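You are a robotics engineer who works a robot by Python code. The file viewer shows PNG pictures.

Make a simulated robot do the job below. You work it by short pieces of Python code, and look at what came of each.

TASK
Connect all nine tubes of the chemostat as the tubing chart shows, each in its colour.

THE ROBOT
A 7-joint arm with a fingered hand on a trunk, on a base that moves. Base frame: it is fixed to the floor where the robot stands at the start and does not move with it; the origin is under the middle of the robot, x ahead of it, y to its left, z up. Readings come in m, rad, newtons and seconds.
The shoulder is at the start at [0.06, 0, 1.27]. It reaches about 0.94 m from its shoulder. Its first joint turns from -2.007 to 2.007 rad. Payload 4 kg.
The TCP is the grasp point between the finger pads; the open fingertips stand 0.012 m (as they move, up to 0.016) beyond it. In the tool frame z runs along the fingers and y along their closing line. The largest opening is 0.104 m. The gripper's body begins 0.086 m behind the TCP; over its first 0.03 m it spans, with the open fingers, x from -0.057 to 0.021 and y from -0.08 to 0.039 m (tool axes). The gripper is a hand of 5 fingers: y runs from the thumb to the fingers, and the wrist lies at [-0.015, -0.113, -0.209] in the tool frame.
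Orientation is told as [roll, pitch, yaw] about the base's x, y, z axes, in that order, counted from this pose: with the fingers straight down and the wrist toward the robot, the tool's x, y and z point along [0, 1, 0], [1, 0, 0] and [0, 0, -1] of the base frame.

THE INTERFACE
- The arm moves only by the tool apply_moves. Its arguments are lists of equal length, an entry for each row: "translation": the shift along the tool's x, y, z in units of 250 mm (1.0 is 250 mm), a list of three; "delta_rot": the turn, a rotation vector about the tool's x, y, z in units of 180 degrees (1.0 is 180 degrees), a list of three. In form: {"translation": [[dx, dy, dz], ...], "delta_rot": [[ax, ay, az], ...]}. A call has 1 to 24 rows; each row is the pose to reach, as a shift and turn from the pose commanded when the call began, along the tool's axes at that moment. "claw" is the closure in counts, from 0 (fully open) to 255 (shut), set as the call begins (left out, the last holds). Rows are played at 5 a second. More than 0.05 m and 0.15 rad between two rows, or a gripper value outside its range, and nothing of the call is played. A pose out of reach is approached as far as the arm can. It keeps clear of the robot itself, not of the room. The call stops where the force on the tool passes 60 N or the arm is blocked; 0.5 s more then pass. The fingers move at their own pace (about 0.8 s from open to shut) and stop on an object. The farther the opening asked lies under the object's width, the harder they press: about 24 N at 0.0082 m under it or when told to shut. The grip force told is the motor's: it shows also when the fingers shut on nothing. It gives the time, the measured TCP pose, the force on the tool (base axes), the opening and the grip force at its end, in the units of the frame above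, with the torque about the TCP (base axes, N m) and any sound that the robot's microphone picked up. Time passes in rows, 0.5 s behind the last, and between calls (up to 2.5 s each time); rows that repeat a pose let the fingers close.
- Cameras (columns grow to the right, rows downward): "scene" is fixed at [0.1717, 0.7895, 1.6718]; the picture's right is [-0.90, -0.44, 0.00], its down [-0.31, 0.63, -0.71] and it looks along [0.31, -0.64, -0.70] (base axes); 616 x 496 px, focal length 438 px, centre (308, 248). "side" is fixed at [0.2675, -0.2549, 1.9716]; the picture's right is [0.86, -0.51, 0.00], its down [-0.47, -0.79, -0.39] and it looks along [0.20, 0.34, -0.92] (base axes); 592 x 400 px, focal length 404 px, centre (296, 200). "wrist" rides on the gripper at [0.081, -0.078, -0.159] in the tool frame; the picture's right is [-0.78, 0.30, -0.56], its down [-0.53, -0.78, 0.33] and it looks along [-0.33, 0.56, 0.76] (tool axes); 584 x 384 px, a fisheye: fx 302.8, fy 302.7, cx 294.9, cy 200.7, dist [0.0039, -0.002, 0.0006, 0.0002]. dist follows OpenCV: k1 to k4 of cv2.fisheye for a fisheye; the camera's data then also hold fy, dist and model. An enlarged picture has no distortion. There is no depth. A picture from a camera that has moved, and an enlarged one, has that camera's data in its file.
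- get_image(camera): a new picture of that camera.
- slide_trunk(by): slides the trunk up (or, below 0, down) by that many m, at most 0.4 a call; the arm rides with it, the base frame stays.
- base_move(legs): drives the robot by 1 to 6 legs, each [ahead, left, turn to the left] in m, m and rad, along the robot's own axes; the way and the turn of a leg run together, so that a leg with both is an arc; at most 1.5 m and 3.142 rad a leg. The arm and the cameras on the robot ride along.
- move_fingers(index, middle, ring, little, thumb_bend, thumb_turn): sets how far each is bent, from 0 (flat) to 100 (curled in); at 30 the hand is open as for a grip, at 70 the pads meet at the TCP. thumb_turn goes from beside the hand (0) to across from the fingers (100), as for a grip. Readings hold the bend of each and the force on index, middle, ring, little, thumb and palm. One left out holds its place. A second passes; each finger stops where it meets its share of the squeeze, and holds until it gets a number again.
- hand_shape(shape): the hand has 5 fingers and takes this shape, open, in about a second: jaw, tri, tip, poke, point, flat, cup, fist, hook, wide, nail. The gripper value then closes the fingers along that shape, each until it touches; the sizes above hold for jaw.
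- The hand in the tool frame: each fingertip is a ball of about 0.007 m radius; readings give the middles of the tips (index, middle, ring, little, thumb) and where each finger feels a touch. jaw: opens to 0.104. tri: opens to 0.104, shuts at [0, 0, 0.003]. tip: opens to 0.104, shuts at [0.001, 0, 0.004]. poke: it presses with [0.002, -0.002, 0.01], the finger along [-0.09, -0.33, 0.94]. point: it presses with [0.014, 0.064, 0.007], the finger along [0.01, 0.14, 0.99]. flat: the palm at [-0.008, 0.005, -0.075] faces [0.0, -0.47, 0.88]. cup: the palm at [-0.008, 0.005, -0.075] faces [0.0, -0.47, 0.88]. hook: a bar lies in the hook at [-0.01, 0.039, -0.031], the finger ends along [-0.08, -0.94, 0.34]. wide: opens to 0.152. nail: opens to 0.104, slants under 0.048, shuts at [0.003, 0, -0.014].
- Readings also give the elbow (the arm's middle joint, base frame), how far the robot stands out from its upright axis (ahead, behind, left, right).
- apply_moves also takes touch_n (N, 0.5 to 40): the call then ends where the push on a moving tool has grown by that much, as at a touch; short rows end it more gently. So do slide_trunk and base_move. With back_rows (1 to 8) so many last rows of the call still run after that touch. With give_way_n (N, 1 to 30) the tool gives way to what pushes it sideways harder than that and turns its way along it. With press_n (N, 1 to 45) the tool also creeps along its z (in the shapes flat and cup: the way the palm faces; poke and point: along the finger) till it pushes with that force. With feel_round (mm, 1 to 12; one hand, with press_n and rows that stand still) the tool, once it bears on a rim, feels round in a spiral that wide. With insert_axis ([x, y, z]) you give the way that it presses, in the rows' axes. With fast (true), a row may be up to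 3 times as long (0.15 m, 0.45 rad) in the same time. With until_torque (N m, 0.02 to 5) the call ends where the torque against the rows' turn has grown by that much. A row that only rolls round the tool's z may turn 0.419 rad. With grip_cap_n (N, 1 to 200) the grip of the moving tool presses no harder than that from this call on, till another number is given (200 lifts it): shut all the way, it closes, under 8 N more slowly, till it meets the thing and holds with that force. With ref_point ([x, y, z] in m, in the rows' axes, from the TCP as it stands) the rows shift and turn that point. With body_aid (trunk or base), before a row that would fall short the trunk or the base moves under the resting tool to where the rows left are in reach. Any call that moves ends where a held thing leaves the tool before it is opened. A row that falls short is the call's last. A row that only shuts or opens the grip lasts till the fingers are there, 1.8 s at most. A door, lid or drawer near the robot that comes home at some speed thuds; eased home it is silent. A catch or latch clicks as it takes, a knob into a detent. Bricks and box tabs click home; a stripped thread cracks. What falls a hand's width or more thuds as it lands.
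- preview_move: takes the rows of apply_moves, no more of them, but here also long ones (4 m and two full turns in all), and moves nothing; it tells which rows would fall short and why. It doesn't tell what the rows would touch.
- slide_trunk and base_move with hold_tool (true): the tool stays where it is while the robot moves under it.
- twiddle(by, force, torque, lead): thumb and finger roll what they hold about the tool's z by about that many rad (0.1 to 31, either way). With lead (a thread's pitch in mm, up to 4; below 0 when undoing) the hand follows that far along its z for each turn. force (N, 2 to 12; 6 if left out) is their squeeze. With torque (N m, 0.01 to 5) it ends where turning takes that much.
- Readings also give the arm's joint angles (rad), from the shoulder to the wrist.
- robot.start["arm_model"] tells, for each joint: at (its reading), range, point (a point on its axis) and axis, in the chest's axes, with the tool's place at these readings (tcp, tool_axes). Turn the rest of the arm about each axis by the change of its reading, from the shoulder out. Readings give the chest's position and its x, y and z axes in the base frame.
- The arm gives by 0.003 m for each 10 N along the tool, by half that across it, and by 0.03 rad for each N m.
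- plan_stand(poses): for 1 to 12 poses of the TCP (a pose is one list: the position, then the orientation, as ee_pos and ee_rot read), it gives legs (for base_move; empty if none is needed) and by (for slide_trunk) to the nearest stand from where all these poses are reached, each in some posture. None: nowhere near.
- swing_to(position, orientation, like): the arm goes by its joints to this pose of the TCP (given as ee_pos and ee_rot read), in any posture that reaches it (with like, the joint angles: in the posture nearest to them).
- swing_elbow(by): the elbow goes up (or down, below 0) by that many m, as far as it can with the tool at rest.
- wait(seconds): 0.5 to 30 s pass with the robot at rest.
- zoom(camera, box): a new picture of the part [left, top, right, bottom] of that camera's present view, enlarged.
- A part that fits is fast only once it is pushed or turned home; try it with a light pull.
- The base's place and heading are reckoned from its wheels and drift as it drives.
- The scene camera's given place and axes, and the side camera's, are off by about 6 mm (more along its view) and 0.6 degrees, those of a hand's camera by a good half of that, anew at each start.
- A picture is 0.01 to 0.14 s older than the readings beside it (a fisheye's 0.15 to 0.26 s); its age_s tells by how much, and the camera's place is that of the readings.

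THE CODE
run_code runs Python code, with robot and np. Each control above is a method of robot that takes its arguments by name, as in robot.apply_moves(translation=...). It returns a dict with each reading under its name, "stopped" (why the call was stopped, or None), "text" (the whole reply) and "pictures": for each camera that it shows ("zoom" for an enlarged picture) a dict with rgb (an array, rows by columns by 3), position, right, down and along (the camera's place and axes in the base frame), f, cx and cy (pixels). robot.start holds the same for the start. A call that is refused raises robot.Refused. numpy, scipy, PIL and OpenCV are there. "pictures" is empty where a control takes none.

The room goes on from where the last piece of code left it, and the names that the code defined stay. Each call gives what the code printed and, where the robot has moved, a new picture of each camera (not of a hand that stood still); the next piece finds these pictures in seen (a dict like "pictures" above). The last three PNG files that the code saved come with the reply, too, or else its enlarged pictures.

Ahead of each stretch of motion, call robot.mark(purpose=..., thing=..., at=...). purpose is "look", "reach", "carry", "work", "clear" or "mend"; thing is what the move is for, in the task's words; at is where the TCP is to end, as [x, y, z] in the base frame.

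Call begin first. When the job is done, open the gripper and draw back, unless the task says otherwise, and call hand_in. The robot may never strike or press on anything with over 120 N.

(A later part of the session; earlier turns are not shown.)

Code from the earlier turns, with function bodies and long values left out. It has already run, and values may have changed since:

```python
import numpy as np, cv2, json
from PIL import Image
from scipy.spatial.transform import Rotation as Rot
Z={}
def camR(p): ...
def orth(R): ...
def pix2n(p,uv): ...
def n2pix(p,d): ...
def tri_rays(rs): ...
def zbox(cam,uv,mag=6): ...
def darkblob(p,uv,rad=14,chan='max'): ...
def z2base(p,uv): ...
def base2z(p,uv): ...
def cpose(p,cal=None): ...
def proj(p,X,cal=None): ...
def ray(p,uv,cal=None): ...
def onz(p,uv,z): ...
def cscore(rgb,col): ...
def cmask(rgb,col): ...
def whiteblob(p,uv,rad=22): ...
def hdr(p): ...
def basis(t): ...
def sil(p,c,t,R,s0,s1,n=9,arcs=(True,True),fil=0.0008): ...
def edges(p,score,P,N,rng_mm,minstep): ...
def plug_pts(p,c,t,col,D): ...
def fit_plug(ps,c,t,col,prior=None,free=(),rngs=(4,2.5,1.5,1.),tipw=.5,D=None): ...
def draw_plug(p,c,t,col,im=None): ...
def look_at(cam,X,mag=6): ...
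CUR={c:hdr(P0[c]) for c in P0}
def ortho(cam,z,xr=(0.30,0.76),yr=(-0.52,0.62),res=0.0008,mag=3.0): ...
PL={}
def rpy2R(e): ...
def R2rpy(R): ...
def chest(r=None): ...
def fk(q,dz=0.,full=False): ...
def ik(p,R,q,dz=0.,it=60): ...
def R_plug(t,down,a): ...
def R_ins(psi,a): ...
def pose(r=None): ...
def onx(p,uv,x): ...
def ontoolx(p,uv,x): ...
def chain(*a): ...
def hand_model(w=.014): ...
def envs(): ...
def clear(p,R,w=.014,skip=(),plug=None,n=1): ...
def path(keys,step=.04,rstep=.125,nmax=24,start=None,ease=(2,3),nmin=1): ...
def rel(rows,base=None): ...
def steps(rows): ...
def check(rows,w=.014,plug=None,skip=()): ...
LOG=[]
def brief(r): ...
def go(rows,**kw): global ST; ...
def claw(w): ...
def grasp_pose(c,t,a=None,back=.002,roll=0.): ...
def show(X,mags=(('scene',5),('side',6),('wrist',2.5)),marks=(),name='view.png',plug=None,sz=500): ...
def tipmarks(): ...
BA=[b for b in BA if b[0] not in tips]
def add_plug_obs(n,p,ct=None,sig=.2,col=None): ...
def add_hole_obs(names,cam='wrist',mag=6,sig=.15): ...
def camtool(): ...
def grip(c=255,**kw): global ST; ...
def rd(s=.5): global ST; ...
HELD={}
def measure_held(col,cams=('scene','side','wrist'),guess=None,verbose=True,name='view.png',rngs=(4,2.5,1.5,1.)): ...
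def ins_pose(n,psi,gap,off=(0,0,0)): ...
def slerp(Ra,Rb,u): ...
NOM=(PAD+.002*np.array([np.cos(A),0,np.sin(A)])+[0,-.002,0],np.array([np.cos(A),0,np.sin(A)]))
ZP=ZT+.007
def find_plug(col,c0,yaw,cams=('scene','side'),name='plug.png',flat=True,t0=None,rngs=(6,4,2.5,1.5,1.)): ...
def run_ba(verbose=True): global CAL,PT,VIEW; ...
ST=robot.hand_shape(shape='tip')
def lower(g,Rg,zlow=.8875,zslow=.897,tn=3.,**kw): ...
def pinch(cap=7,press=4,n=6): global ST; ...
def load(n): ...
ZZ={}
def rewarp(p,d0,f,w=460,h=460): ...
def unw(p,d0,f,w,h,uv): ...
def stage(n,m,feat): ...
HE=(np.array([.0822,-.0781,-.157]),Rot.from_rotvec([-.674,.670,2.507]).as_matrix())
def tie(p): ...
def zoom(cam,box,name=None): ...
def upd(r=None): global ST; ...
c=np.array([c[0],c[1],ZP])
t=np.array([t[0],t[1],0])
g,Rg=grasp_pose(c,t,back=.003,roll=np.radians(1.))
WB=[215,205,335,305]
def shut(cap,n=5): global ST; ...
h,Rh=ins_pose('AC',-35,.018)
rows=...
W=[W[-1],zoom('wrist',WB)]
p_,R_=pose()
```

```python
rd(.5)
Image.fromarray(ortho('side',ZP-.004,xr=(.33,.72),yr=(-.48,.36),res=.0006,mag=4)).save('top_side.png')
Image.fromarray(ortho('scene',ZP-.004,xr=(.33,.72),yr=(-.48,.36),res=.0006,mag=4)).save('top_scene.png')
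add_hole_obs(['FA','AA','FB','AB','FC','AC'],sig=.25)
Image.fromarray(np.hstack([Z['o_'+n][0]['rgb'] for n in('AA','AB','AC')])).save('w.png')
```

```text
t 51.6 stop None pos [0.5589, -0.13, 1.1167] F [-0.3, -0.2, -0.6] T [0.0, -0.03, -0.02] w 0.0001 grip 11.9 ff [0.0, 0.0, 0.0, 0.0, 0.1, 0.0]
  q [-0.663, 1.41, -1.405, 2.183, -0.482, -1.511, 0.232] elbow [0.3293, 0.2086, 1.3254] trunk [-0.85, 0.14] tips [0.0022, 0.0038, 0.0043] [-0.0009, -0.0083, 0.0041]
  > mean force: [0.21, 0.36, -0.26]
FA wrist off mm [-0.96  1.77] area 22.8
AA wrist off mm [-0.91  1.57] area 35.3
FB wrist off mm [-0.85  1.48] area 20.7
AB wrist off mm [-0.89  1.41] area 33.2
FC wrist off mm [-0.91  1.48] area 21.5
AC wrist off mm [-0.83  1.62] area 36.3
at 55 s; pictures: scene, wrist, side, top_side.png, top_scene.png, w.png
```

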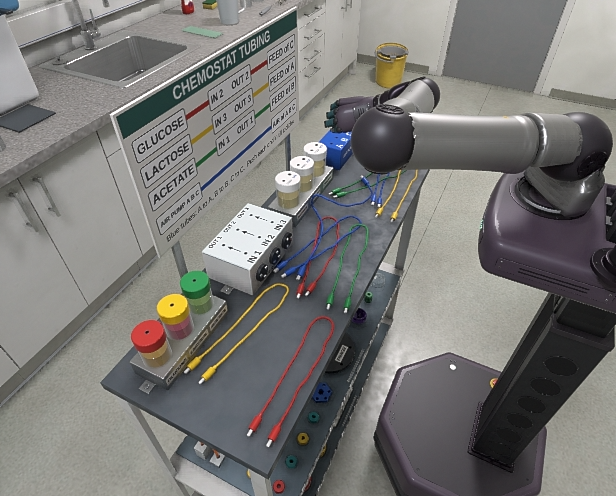

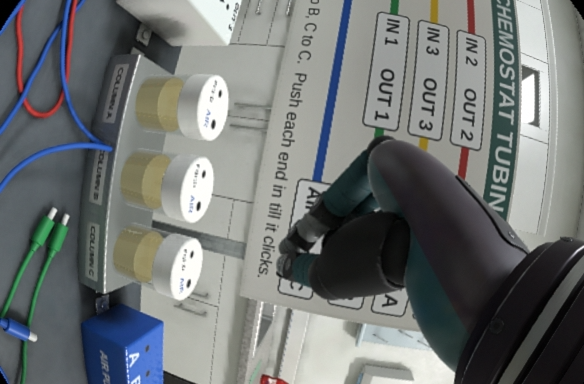

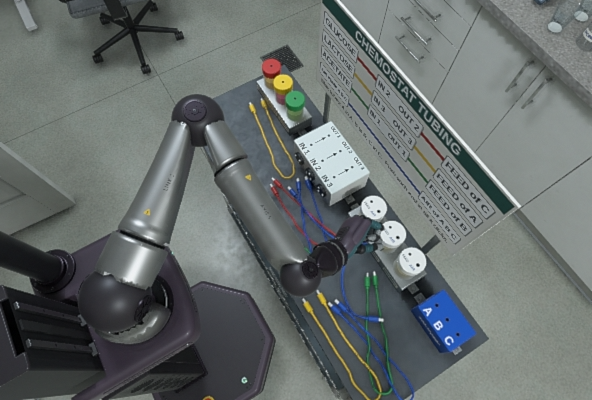

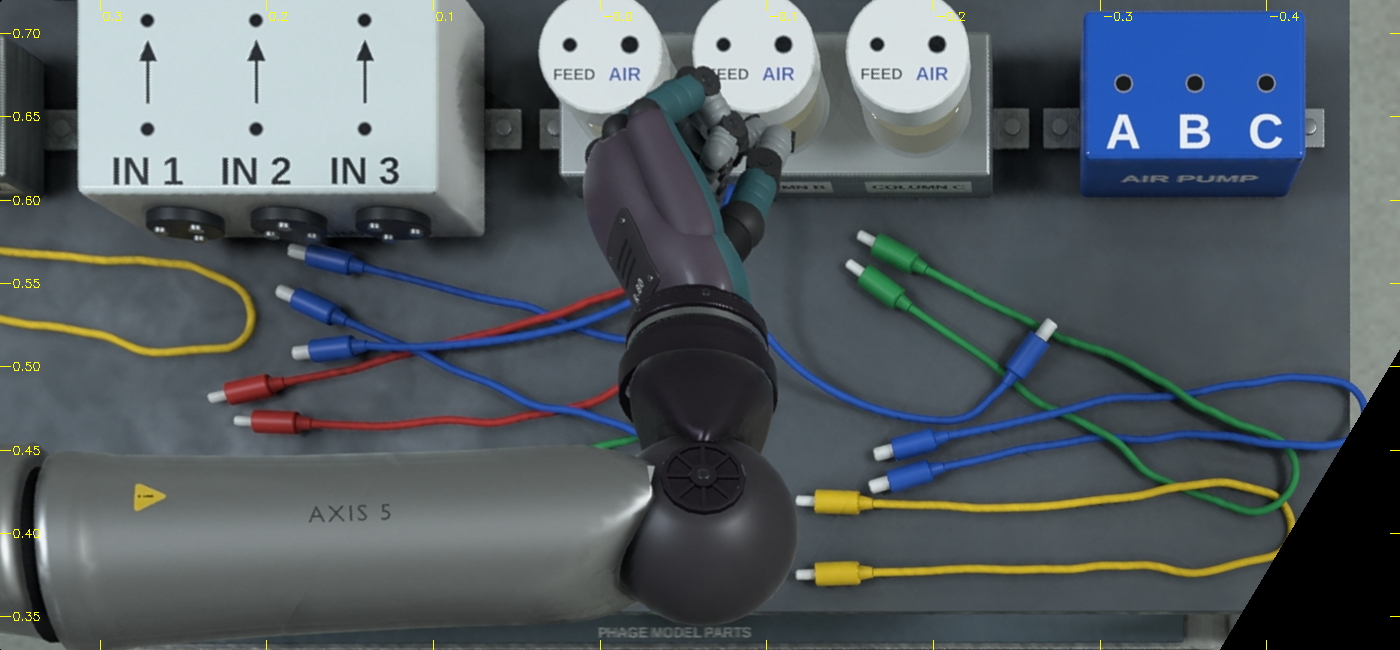

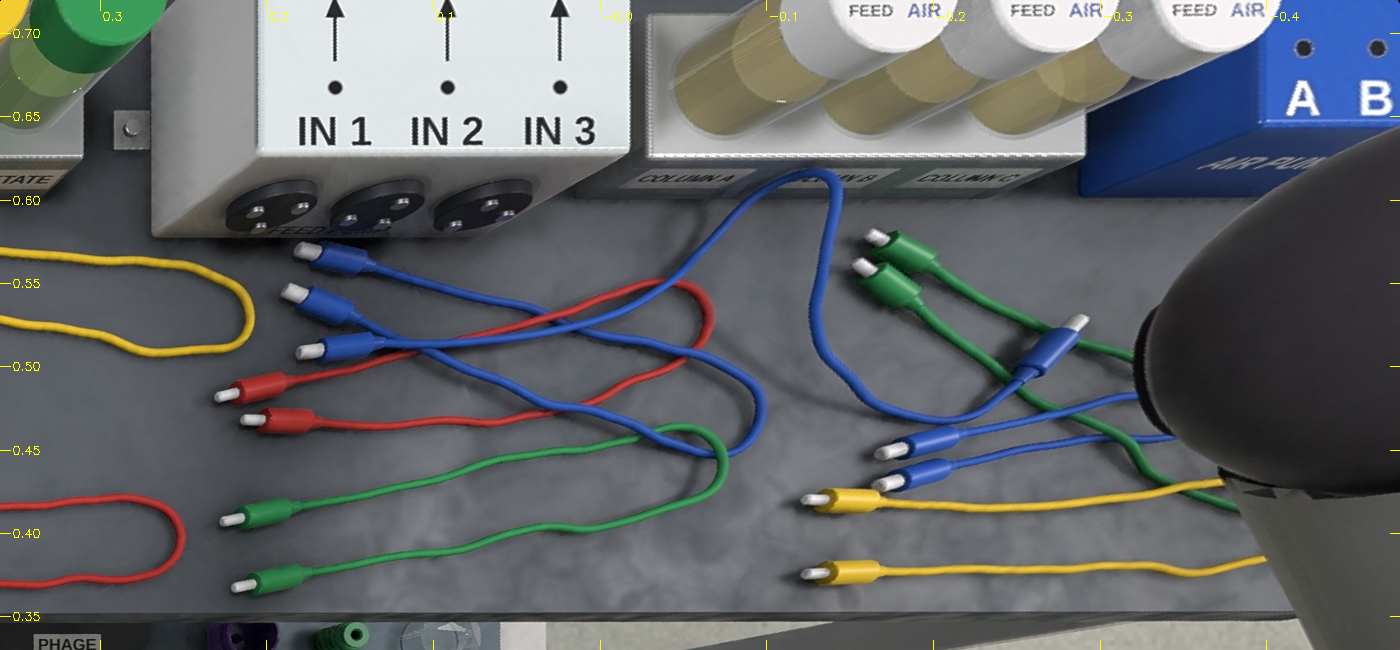

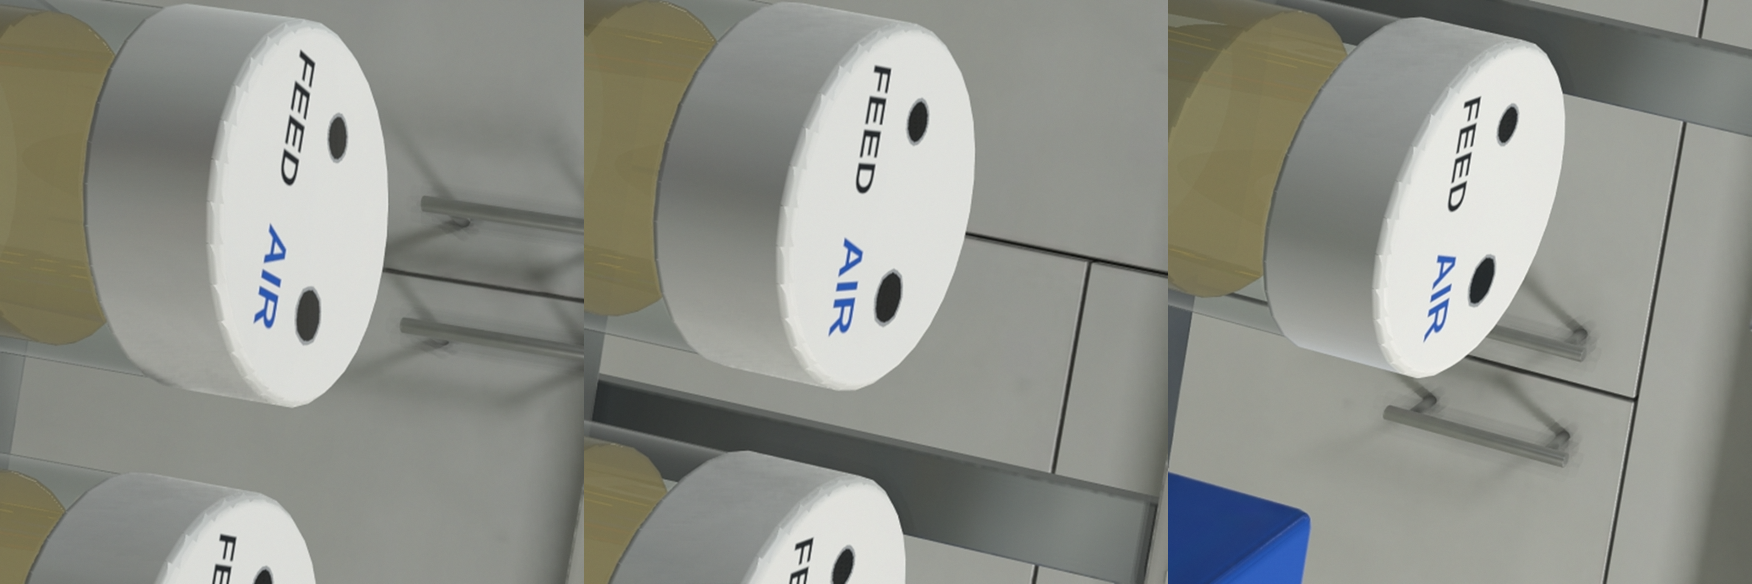

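```python
add_hole_obs(['PA'],sig=.25)
run_ba()
for n in('GLU','IN1','AC','PA','PC'): print(n,PT[n])
PL['BLa']=find_plug('B',[.512,-.257,ZP+.002],127,cams=('scene','side'),flat=False,name='p1.png')
PL['BLb']=find_plug('B',[.511,.161,ZP],-4,cams=('scene','side'),flat=False,name='p2.png')
c,t=PL['BLa']; q=np.array(ST['joint angles'])
for a in(25,33):
    g,Rg=grasp_pose(c,t,a=np.radians(a)); 
    for q7 in(-2,2.5):
        qq=q.copy(); qq[6]=q7; qs,e=ik(g,Rg,qq); print(a,qs.round(2),round(e,4),clear(g,Rg,.02,n=3))
for psi in(-45,-20,0,20):
    h,Rh=ins_pose('PC',psi,0); print(psi,ik(h,Rh,q)[0].round(2),round(ik(h,Rh,q)[1],4),np.degrees(Rot.from_matrix(Rh@Rg.T).magnitude()).round())
```

```text
PA wrist off mm [-1.08  2.02] area 60.7
scene [ 0.4147 -0.2545 -0.1913] [-4.7908  4.8084  1.0527]
side [-0.2897  0.0854 -0.0053] [ 2.6661  1.0106 -3.1798]
wrist [-0.2507 -0.257   0.3975] [1.0539 2.0758 5.0778]
views [[-0.3, -0.6, 0.3, -0.4, 0.1, 0.2], [-0.7, 0.9, -0.2, 0.4, 0.1, -0.3], [0.3, 0.1, 0.2, 0.0, -0.0, -0.0]]
rms 0.35 [('YLa', 'wrist', 1.7), ('YLb', 'wrist', 1.3), ('YLb', 'scene', 0.9), ('GLU', 'wrist', 0.8), ('YLa', 'scene', 0.7), ('GLU', 'scene', 0.6)]
GLU [0.6435 0.5089 1.0048]
IN1 [0.6137 0.229  0.9708]
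AC [ 0.6471 -0.209   1.0049]
PA [ 0.6441 -0.3109  0.956 ]
PC [ 0.6442 -0.3909  0.956 ]
plug [ 0.5055 -0.2573  0.8919] [ 0.7767 -0.6146  0.1382] yaw 128.4 inl 70 85 0.22
plug [0.5103 0.1577 0.889 ] [-0.0777  0.9885 -0.13  ] yaw -4.5 inl 77 84 0.14
25 [-0.75  2.11 -1.42  1.68 -1.63 -0.86 -1.44] 0.0 [(0.0029, 'table', 'itip'), (0.0778, 'colC', 'cam'), (0.0821, 'rackC', 'ttip')]
25 [-0.42  1.45 -0.8   1.68 -0.05  0.32  2.69] 0.0001 [(0.0029, 'table', 'itip'), (0.0778, 'colC', 'cam'), (0.0821, 'rackC', 'ttip')]
33 [-0.81  2.09 -1.32  1.71 -1.69 -0.68 -1.3 ] 0.0 [(0.0029, 'table', 'itip'), (0.0825, 'rackC', 'ttip'), (0.0919, 'colC', 'cam')]
33 [-0.55  1.59 -0.89  1.71  0.16  0.25  2.71] 0.0001 [(0.0029, 'table', 'itip'), (0.0825, 'rackC', 'ttip'), (0.0919, 'colC', 'cam')]
-45 [ 0.04  1.71 -1.25  1.4  -0.26 -1.29  0.11] 0.0001 174.0
-20 [ 0.31  1.74 -1.32  1.09 -0.42 -1.64 -0.  ] 0.0 170.0
0 [ 0.57  1.76 -1.37  0.63 -0.55 -1.78 -0.04] 0.0 157.0
20 [ 1.07  1.83 -1.38  0.06 -0.72 -1.67  0.1 ] 0.2039 145.0
at 60 s; pictures: p1.png, p2.png
```

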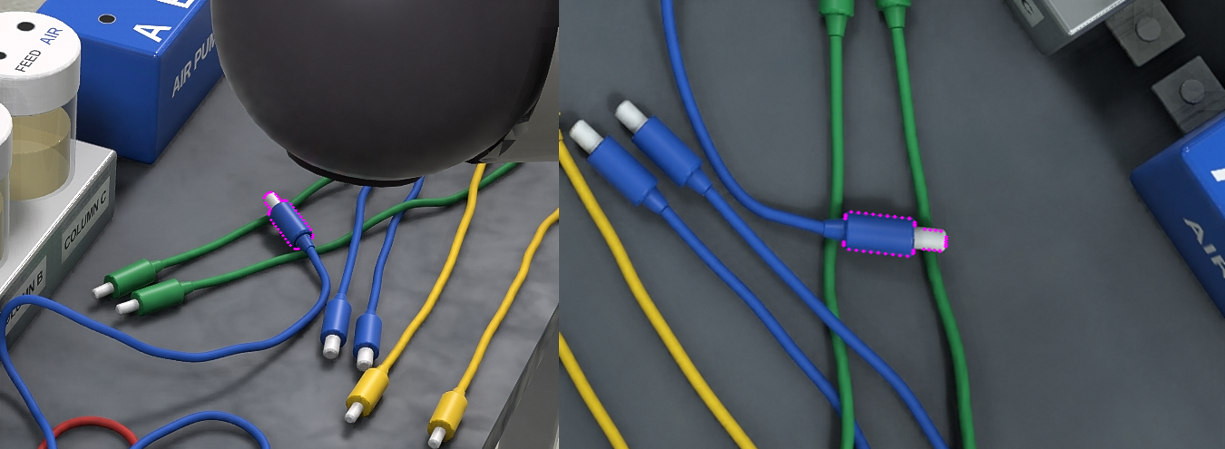

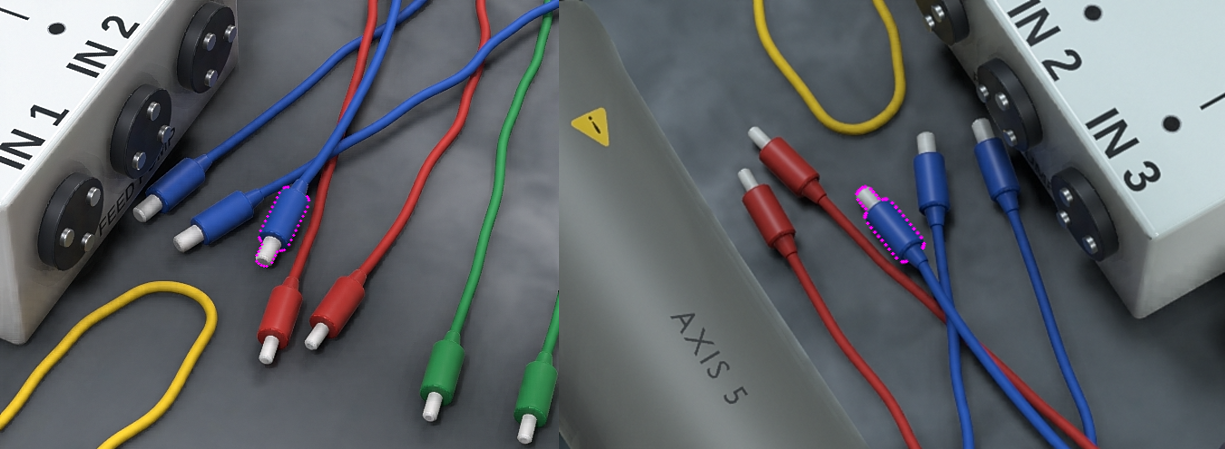

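```python
def unit(v): v=np.array(v,float); return v/np.linalg.norm(v)
def simq(rows,q=None):
    q=np.array(ST['joint angles']) if q is None else q; out=[];es=[]
    for p,R in rows:
        q,e=ik(p,R,q,it=25); out.append(q); es.append(e)
    return np.array(out),max(es)
c,t=PL['BLa']; a_=np.radians(28); PAD=np.array([.0003,-.0012,.0037])
g,Rg=grasp_pose(c,t,a=a_,back=.002); print(g,clear(g,Rg,.022,n=2))
K1=R_plug([.15,-1,-.1],[.7,0,-.7],a_); K2=R_plug([0,-.6,-.8],[1,0,-.1],a_)
rows=path([(np.array([.53,-.19,1.10]),K2),(np.array([.51,-.24,1.04]),K1),(g+[0,0,.09],Rg),(g+[0,0,.02],Rg)],rstep=.145)
check(rows,.022); qs,e=simq(rows); print(qs[::3].round(2),e)
```

```text
[ 0.5013 -0.2555  0.8944] [(0.0034, 'table', 'itip'), (0.0818, 'rackC', 'ttip')]
rows 24 steps [0.028 0.154] least clearance 23 (0.0234, 'table', 'itip') end (0.0234, 'table', 'itip')
every row is in reach
fingertips at the last pose, as now bent (base frame): [[0.501, -0.26, 0.911], [0.475, -0.23, 0.946], [0.463, -0.217, 0.943], [0.453, -0.207, 0.941], [0.506, -0.249, 0.908]]
[[-0.65  1.42 -1.42  2.18 -0.5  -1.54  0.19]
 [-0.52  1.5  -1.49  2.11 -0.64 -1.75 -0.13]
 [-0.42  1.45 -1.5   2.03 -0.92 -1.76 -0.59]
 [-0.41  1.5  -1.57  1.95 -1.14 -1.69 -0.9 ]
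 [-0.48  1.61 -1.62  1.88 -1.32 -1.52 -1.07]
 [-0.57  1.76 -1.65  1.84 -1.45 -1.35 -1.22]
 [-0.66  1.94 -1.65  1.82 -1.53 -1.2  -1.4 ]
 [-0.77  2.16 -1.57  1.77 -1.53 -1.   -1.49]] 9.616286332111221e-05
at 62 s; pictures: scene, wrist, side
```

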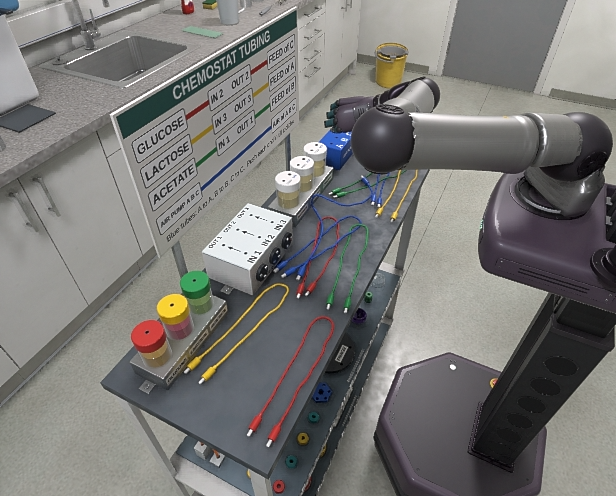

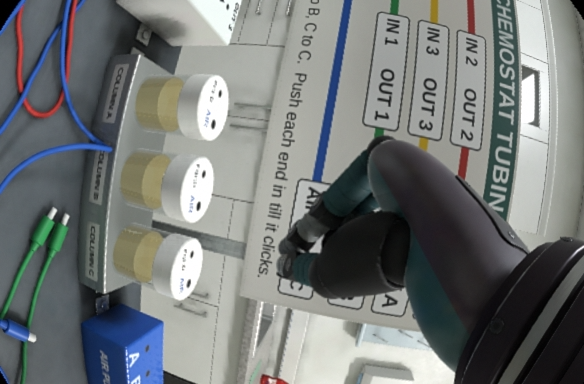

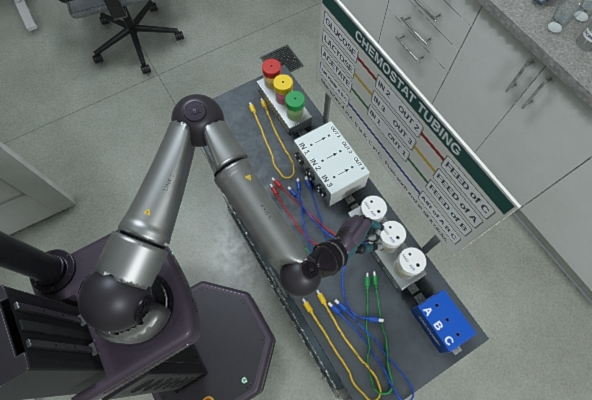

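```python
def armclear(q):
    _,_,pts,_=fk(q,ST['chest position'][2]-chest()[0][2],True); e,w=pts[3],pts[5]
    X=np.array([e+(w-e)*u for u in np.linspace(0,1,12)]); B,C=envs(); out=[]
    for k,(lo,hi) in B.items():
        d=np.linalg.norm(np.maximum(np.maximum(np.array(lo)-X,X-np.array(hi)),0),axis=1)-.06; out.append((round(float(d.min()),3),k))
    for k,(c,rr,zt) in C.items():
        d=np.linalg.norm(np.maximum(np.c_[np.linalg.norm(X[:,:2]-c,axis=1)-rr,X[:,2]-zt],0),axis=1)-.06; out.append((round(float(d.min()),3),k))
    return min(out)
def check(rows,w=.014,plug=None,skip=()):
    cl=[clear(p,R,w,skip,plug) for p,R in rows]; i=min(range(len(cl)),key=lambda i:cl[i][0]); qs,e=simq(rows)
    print('rows',len(rows),'steps',np.round(steps(rows),3),'least',i,cl[i],'end',cl[-1],'forearm',min(armclear(q) for q in qs),'qend',qs[-1].round(2),'ik',round(e,4))
    t=robot.preview_move(**rel(rows))['text']; print('  ',[l for l in t.split('\n') if not l.startswith('fingertips')]); return t.startswith('every row')
rows=path([(np.array([.53,-.19,1.10]),K2),(np.array([.51,-.24,1.04]),K1),(g+[0,0,.09],Rg),(g+[0,0,.02],Rg)],rstep=.145,ease=(1,2))
if check(rows,.022):
    robot.mark(purpose='mend',thing='blue tube end that slipped',at=g.tolist())
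    go(rows,claw=claw(.021))
    ps=show(pose()[0]-[0,0,.012],marks=tipmarks(),mags=(('scene',6),('side',6),('wrist',4)),plug=(*PL['BLa'],'B'))
```

```text
rows 24 steps [0.029 0.147] least 23 (0.0234, 'table', 'itip') end (0.0234, 'table', 'itip') forearm (0.1, 'colB') qend [-0.79  2.2  -1.51  1.73 -1.53 -0.94 -1.44] ik 0.0001
   ['every row is in reach']
t 70.0 stop None pos [0.4996, -0.2556, 0.914] F [-0.1, -1.0, -0.7] T [0.01, 0.0, 0.01] w 0.0221 grip 0.1 ff [0.1, 0.1, 0.0, 0.1, 0.1, 0.0]
  q [-0.724, 1.908, -1.271, 1.723, -1.813, -0.642, -1.401] elbow [0.3107, 0.2169, 1.1511] trunk [-0.85, 0.14] tips [0.0002, 0.0172, 0.004] [0.0006, -0.019, 0.0029]
  > joints allow a turn about the tool's z of: [6.283, 0.0]
  off [-1.6882 -0.1159 -0.4068] [ 0.15 -0.09 -0.1 ]
at 70 s; pictures: scene, wrist, side, view.png
```

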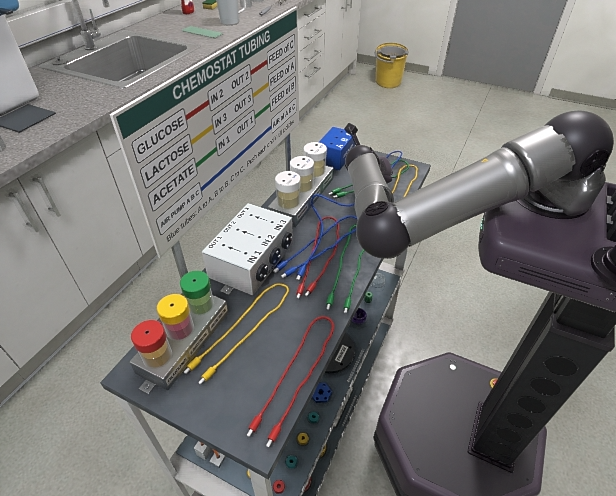

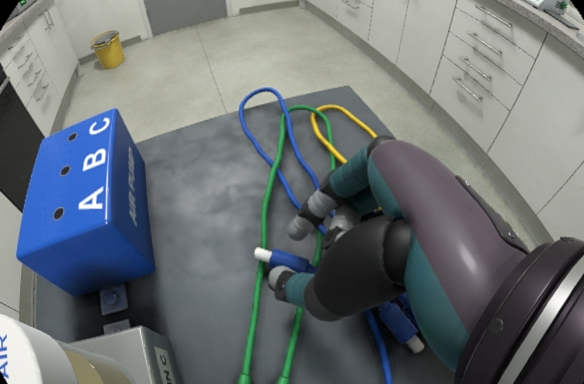

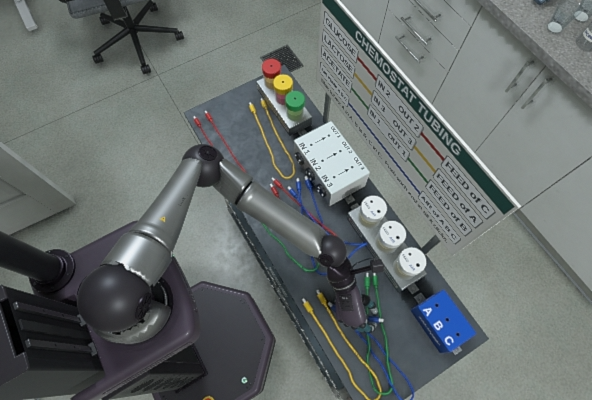

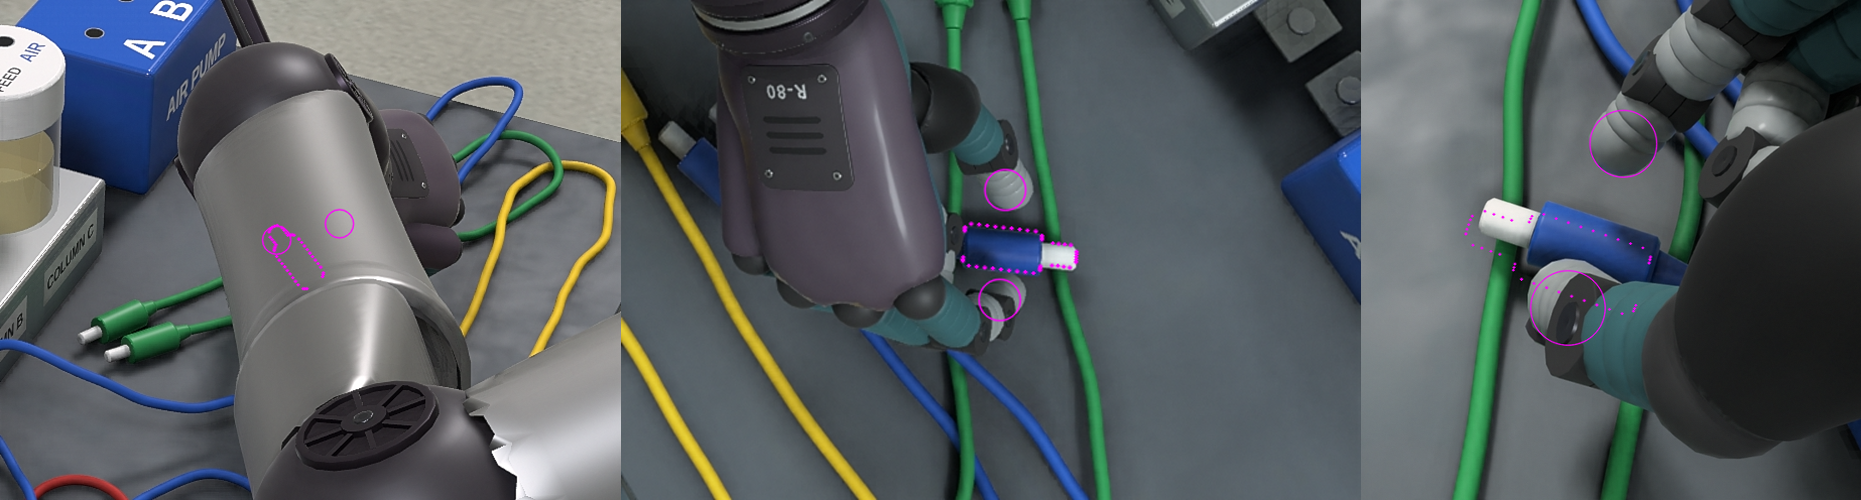

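```python
rd(.5); print(ST['chest position'],ST['chest axes'],CUR['wrist']['told'][0]-CUR['wrist']['position'])
add_hole_obs(['PA','PB','PC'],sig=.2)
def add_plug_obs(n,p,ct=None,sig=.2,col=None,flat=True,rngs=(6,4,2.5,1.5,1.)):
    c,t=ct or PL[n]; c0=c.copy(); t0=t.copy()
    c,t,i=fit_plug([p],c,t,col or n[0],prior=lambda c,t:np.r_[(c-c0)/.004,(t-t0)/.03],rngs=rngs)
    print(n,p['cam'],((c-c0)*1000).round(1),i['inl'],i['n'])
    if i['inl']<22: print('poor'); return
    scl=p['f']/np.linalg.norm(c-p['position'])/1000
    BA.append((n,hdr(p),proj(p,c),sig*scl))
for k in('side','wrist'): add_plug_obs('BLa2',look_at(k,PL['BLa'][0],6 if k=='side' else 4),PL['BLa'],col='B',sig=.3)
run_ba()
for n in('GLU','IN1','AC','PA','PC','BLa2'): print(n,PT[n])
ps=show(pose()[0]-[0,0,.012],marks=tipmarks(),mags=(('side',6),('wrist',4)),plug=(PT['BLa2'],PL['BLa'][1],'B'))
```

```text
t 70.5 stop None pos [0.5015, -0.2542, 0.9129] F [0.1, -0.1, 0.4] T [-0.01, 0.01, 0.01] w 0.0221 grip 0.1 ff [0.0, 0.1, 0.1, 0.0, 0.1, 0.0]
  q [-0.726, 1.906, -1.272, 1.724, -1.815, -0.642, -1.401] elbow [0.3107, 0.2169, 1.1511] trunk [-0.85, 0.14] tips [0.0002, 0.0172, 0.004] [0.0006, -0.019, 0.0029]
  > mean force: [0.03, -0.13, -0.19]
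[0.0037, 0.0009, 1.2693] [[1.0, 0.0, -0.0016], [0.0, 1.0, -0.001], [0.0016, 0.001, 1.0]] [-0.0021  0.0025  0.0001]
PA wrist off mm [ 4.9 -0.8] area 83.7
PB wrist off mm [ 4.38 -0.12] area 75.8
PC wrist off mm [4.63 0.18] area 63.2
BLa2 side [ 1.4 -1.1 -8.2] 38 43
BLa2 wrist [-1.5 -1.7 -3. ] 32 33
scene [ 0.3837 -0.2252 -0.1838] [-4.3255  4.4603  0.4186]
side [-0.2925  0.0709  0.0327] [ 2.0809  1.4989 -3.7422]
wrist [-0.2939 -0.2937  0.4293] [1.0026 2.2541 4.1246]
views [[-0.8, 1.1, -0.2, 0.4, 0.2, -0.1], [0.4, 0.1, -0.0, 0.0, -0.1, -0.1], [0.3, -0.4, 0.3, -0.0, -0.2, -0.3]]
rms 0.37 [('YLa', 'wrist', 1.8), ('YLb', 'wrist', 1.3), ('GLU', 'wrist', 0.9), ('YLb', 'scene', 0.9), ('YLa', 'scene', 0.7), ('GLU', 'scene', 0.5)]
GLU [0.6427 0.5088 1.0049]
IN1 [0.6128 0.2288 0.9709]
AC [ 0.6459 -0.2092  1.0049]
PA [ 0.6428 -0.3112  0.9558]
PC [ 0.6429 -0.3912  0.9558]
BLa2 [ 0.5045 -0.2586  0.8892]
at 71 s; pictures: scene, wrist, side, view.png
```

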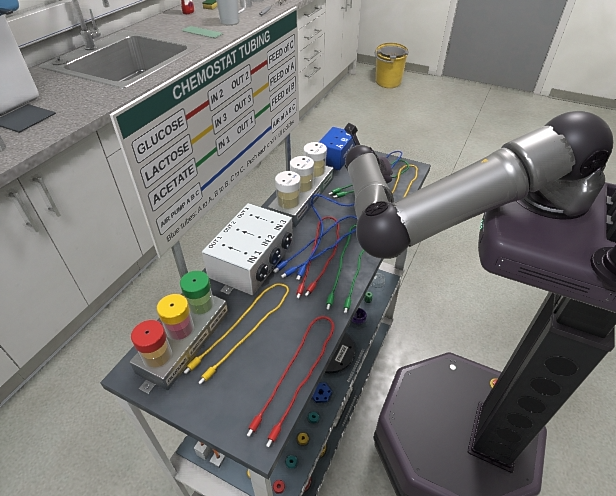

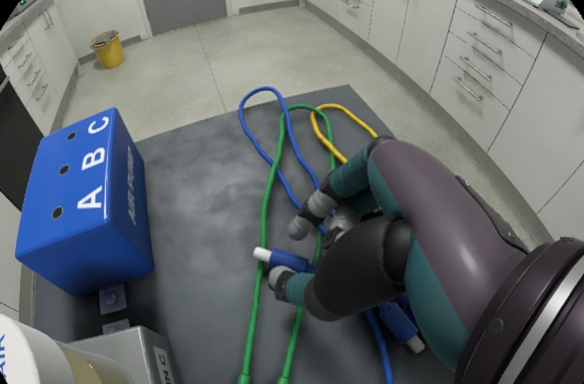

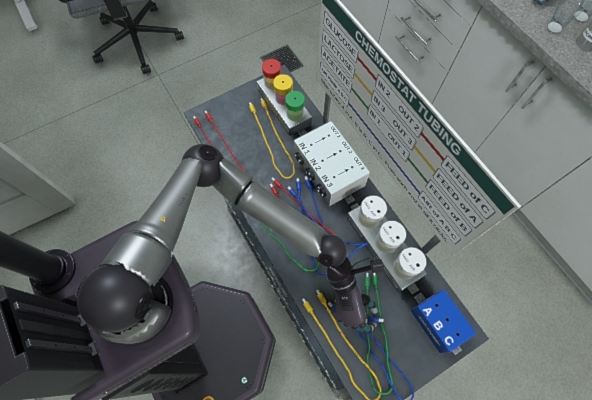

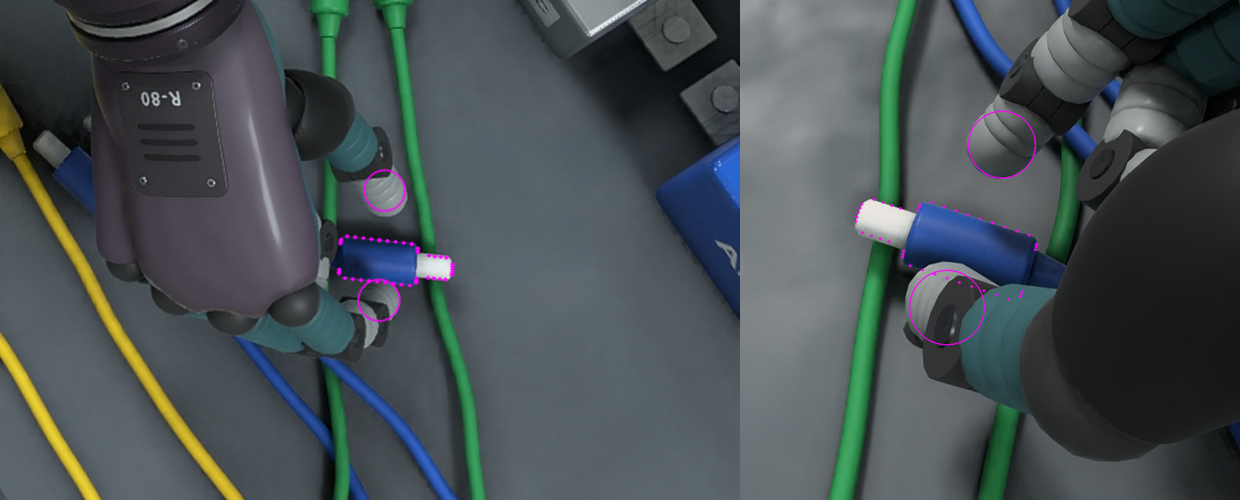

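```python
c,t=PT['BLa2'].copy(),PL['BLa'][1]; c[2]=.890
g,Rg=grasp_pose(c,t,a=a_,back=.002)
lower(g,Rg,tn=2.,zlow=.890,zslow=.898)
W=[zoom('wrist',WB)]
shut(12); W.append(zoom('wrist',WB))
ps=show(pose()[0],mags=(('side',6),('wrist',4)))
Image.fromarray(np.hstack([w['rgb'] for w in W])).save('cmp.png')
```

```text
t 72.4 stop stopped in row 7: the arm was blocked (arm near the robot's body); the commanded pose is now the measured one pos [0.5003, -0.2561, 0.894] F [0.3, 0.8, 0.3] T [-0.01, 0.01, 0.02] w 0.0221 grip 0.0 ff [0.0, 0.0, 0.0, 0.0, 0.1, 0.1]
  q [-0.71, 1.925, -1.234, 1.691, -1.827, -0.607, -1.363] elbow [0.3125, 0.214, 1.1503] trunk [-0.851, 0.139] tips [0.0002, 0.0172, 0.004] [0.0006, -0.019, 0.0029]
  > joints allow a turn about the tool's z of: [6.283, 0.0]
  > stops so far: 1
  > stopped in row 7: the arm was blocked (arm near the robot's body); the commanded pose is now the measured one
  off [0.024  0.7206 4.    ] [ 0.22 -0.   -0.1 ]
t 75.2 stop None pos [0.5004, -0.2564, 0.8942] F [-0.3, 0.3, 1.3] T [0.02, 0.0, 0.02] w 0.0097 grip 11.9 ff [9.5, 0.0, 0.1, 0.0, 9.4, 0.0]
  q [-0.71, 1.925, -1.236, 1.691, -1.827, -0.607, -1.365] elbow [0.3125, 0.214, 1.1503] trunk [-0.851, 0.139] tips [0.0008, 0.0107, 0.0027] [0.0017, -0.0103, 0.0017]
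  > mean force: [0.26, -0.15, 0.38]
  > touch: [[0.0004, 0.0063, 0.0049], -, -, -, [-0.0005, -0.0053, 0.0046]]
  > joints allow a turn about the tool's z of: [6.283, 0.0]
  > stops so far: 1
at 75 s; pictures: scene, wrist, side, view.png, cmp.png
```

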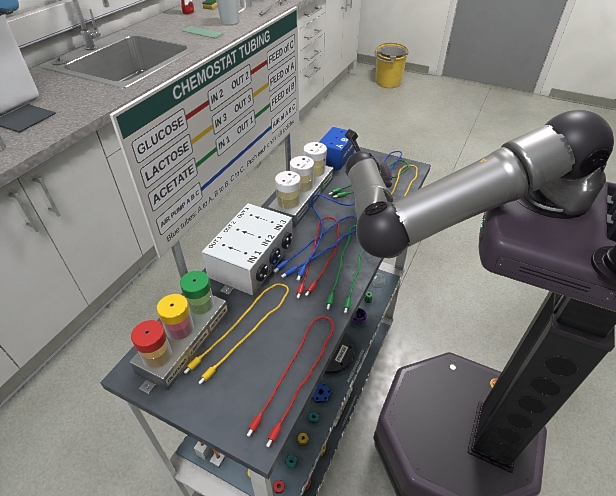

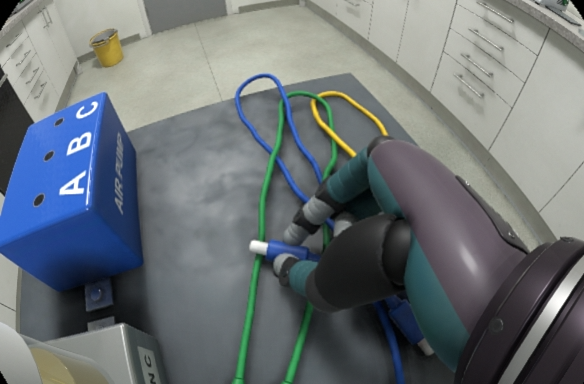

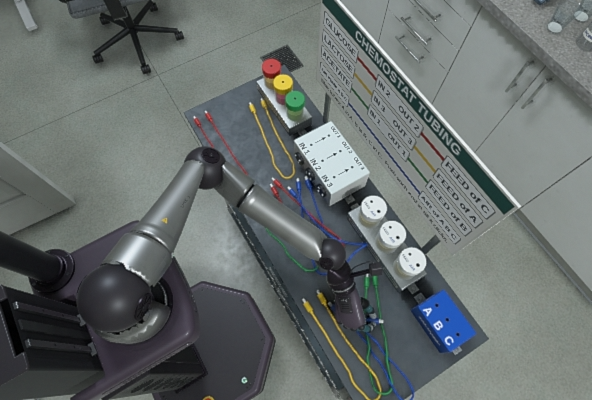

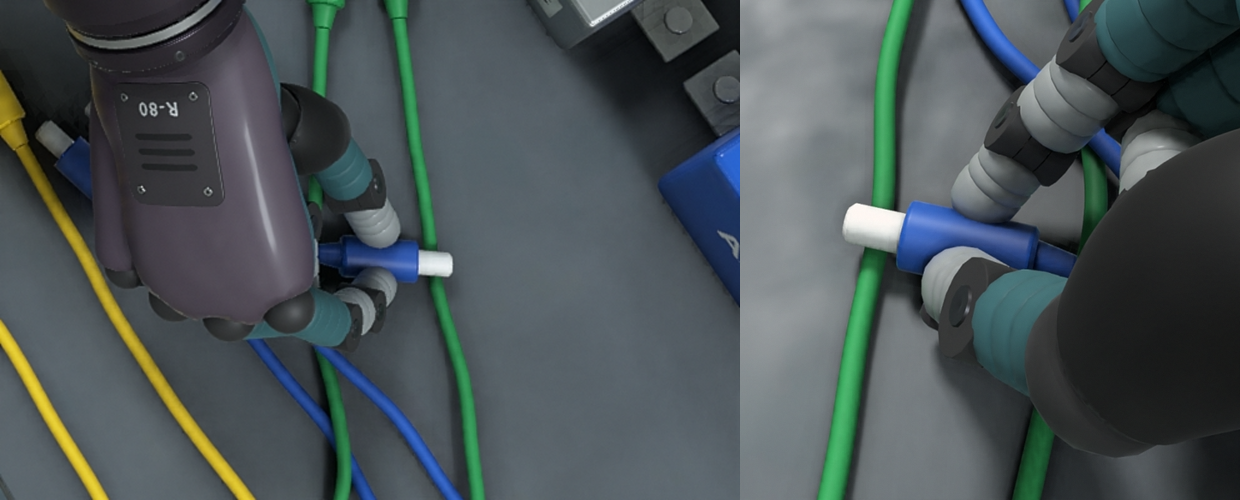

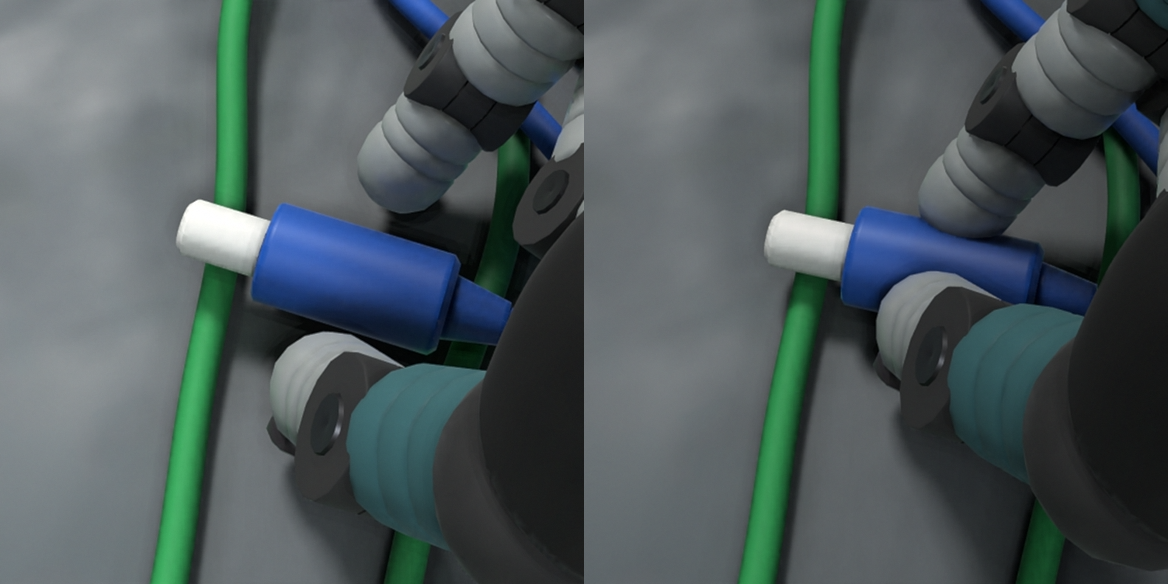

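```python
p_,R_=pose(); X=p_+R_@[0,0,.004]
Ps=[look_at('side',X,6),look_at('wrist',X,6)]
Dn=[cpose(p)[1].T@(X-cpose(p)[0]) for p in Ps]; Fs=[14*np.linalg.norm(X-cpose(p)[0])*1000*(d[2]/np.linalg.norm(d))**1.5 for p,d in zip(Ps,Dn)]
ims=[rewarp(p,d,f,800,800) for p,d,f in zip(Ps,Dn,Fs)]
for im in ims:
    for k in range(0,800,50):
        cv2.line(im,(k,0),(k,8),(255,255,0)); cv2.line(im,(0,k),(8,k),(255,255,0))
Image.fromarray(np.hstack(ims)).save('cmp.png')
c,t,i=fit_plug(Ps,PT['BLa2'],PL['BLa'][1],'B'); print(c,t,i,R_.T@(c-p_))
```

```text
[ 0.5036 -0.2609  0.8852] [ 0.8208 -0.5699  0.039 ] {'D': {'R': 0.007, 'L': 0.013, 'r': 0.0028, 'rb': 0.0037, 'l': 0.012}, 'n': 70, 'inl': 48, 'rms': 0.26723294047196217} [-0.001   0.0015  0.0104]
at 75 s; pictures: cmp.png
```

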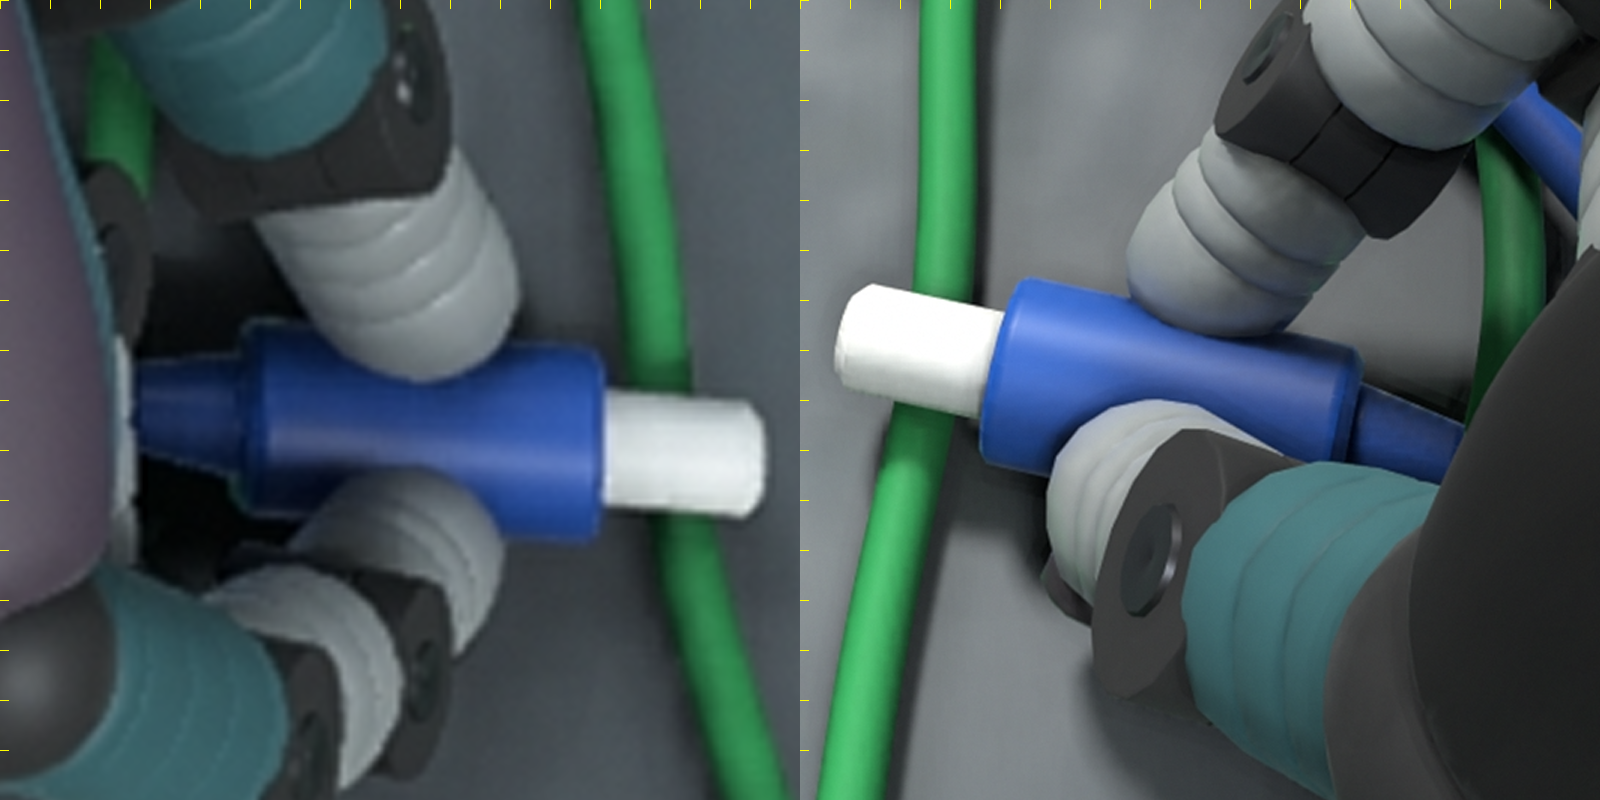

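```python
s_,w_=ZZ['202_zoom'],ZZ['203_zoom']; L=[l for l in LOG if l['time']==20.3][0]; p0,R0=pose(L)
w_=dict(w_); w_['position']=p0+R0@HE[0]; w_['right'],w_['down'],w_['along']=(R0@HE[1]).T
for n,a,b in (('thumb ball',(522,331),(1223,425)),('index ball',(359,272),(1281,221)),('thIP',(603,365),(1162,548)),('iDIP',(280,246),(1293,135)),('iPIP',(235,150),(1368,40)),('mDIP',(447,222),(1338,297)),('thMCP',(657,205),(1345,610))):
    X,e=tri_rays([ray(s_,np.array(a)/1.4113),ray(w_,(np.array(b)-[869,0])/1.1986)]); print(n,(R0.T@(X-p0)*1000).round(1),np.round(e[0]*1000,1))
p_,R_=pose()
a=look_at('side',p_+R_@[.06,-.08,-.16],5); b=look_at('scene',p_+R_@[.06,-.08,-.16],6)
ims=[]
for p in(a,b):
    im=p['rgb'].copy()
    for d in [(0,0,0)]:
        u=proj(p,p_+R_@HE[0]); cv2.circle(im,(int(u[0]),int(u[1])),3,(255,0,255),-1)
    ims.append(im[:400])
Image.fromarray(np.hstack(ims)).save('cmp.png')
```

```text
thumb ball [  4.6 -22.2 -18.2] 0.3
index ball [  5.4  17.9 -17. ] 0.1
thIP [ 10.1 -44.4 -22.3] 0.4
iDIP [  9.1  35.7 -18.2] 0.3
iPIP [ 10.2  48.7 -37.6] 1.0
mDIP [ -0.2   1.  -33.2] 0.4
thMCP [ 10.7 -52.1 -66. ] 0.5
at 75 s; pictures: cmp.png
```

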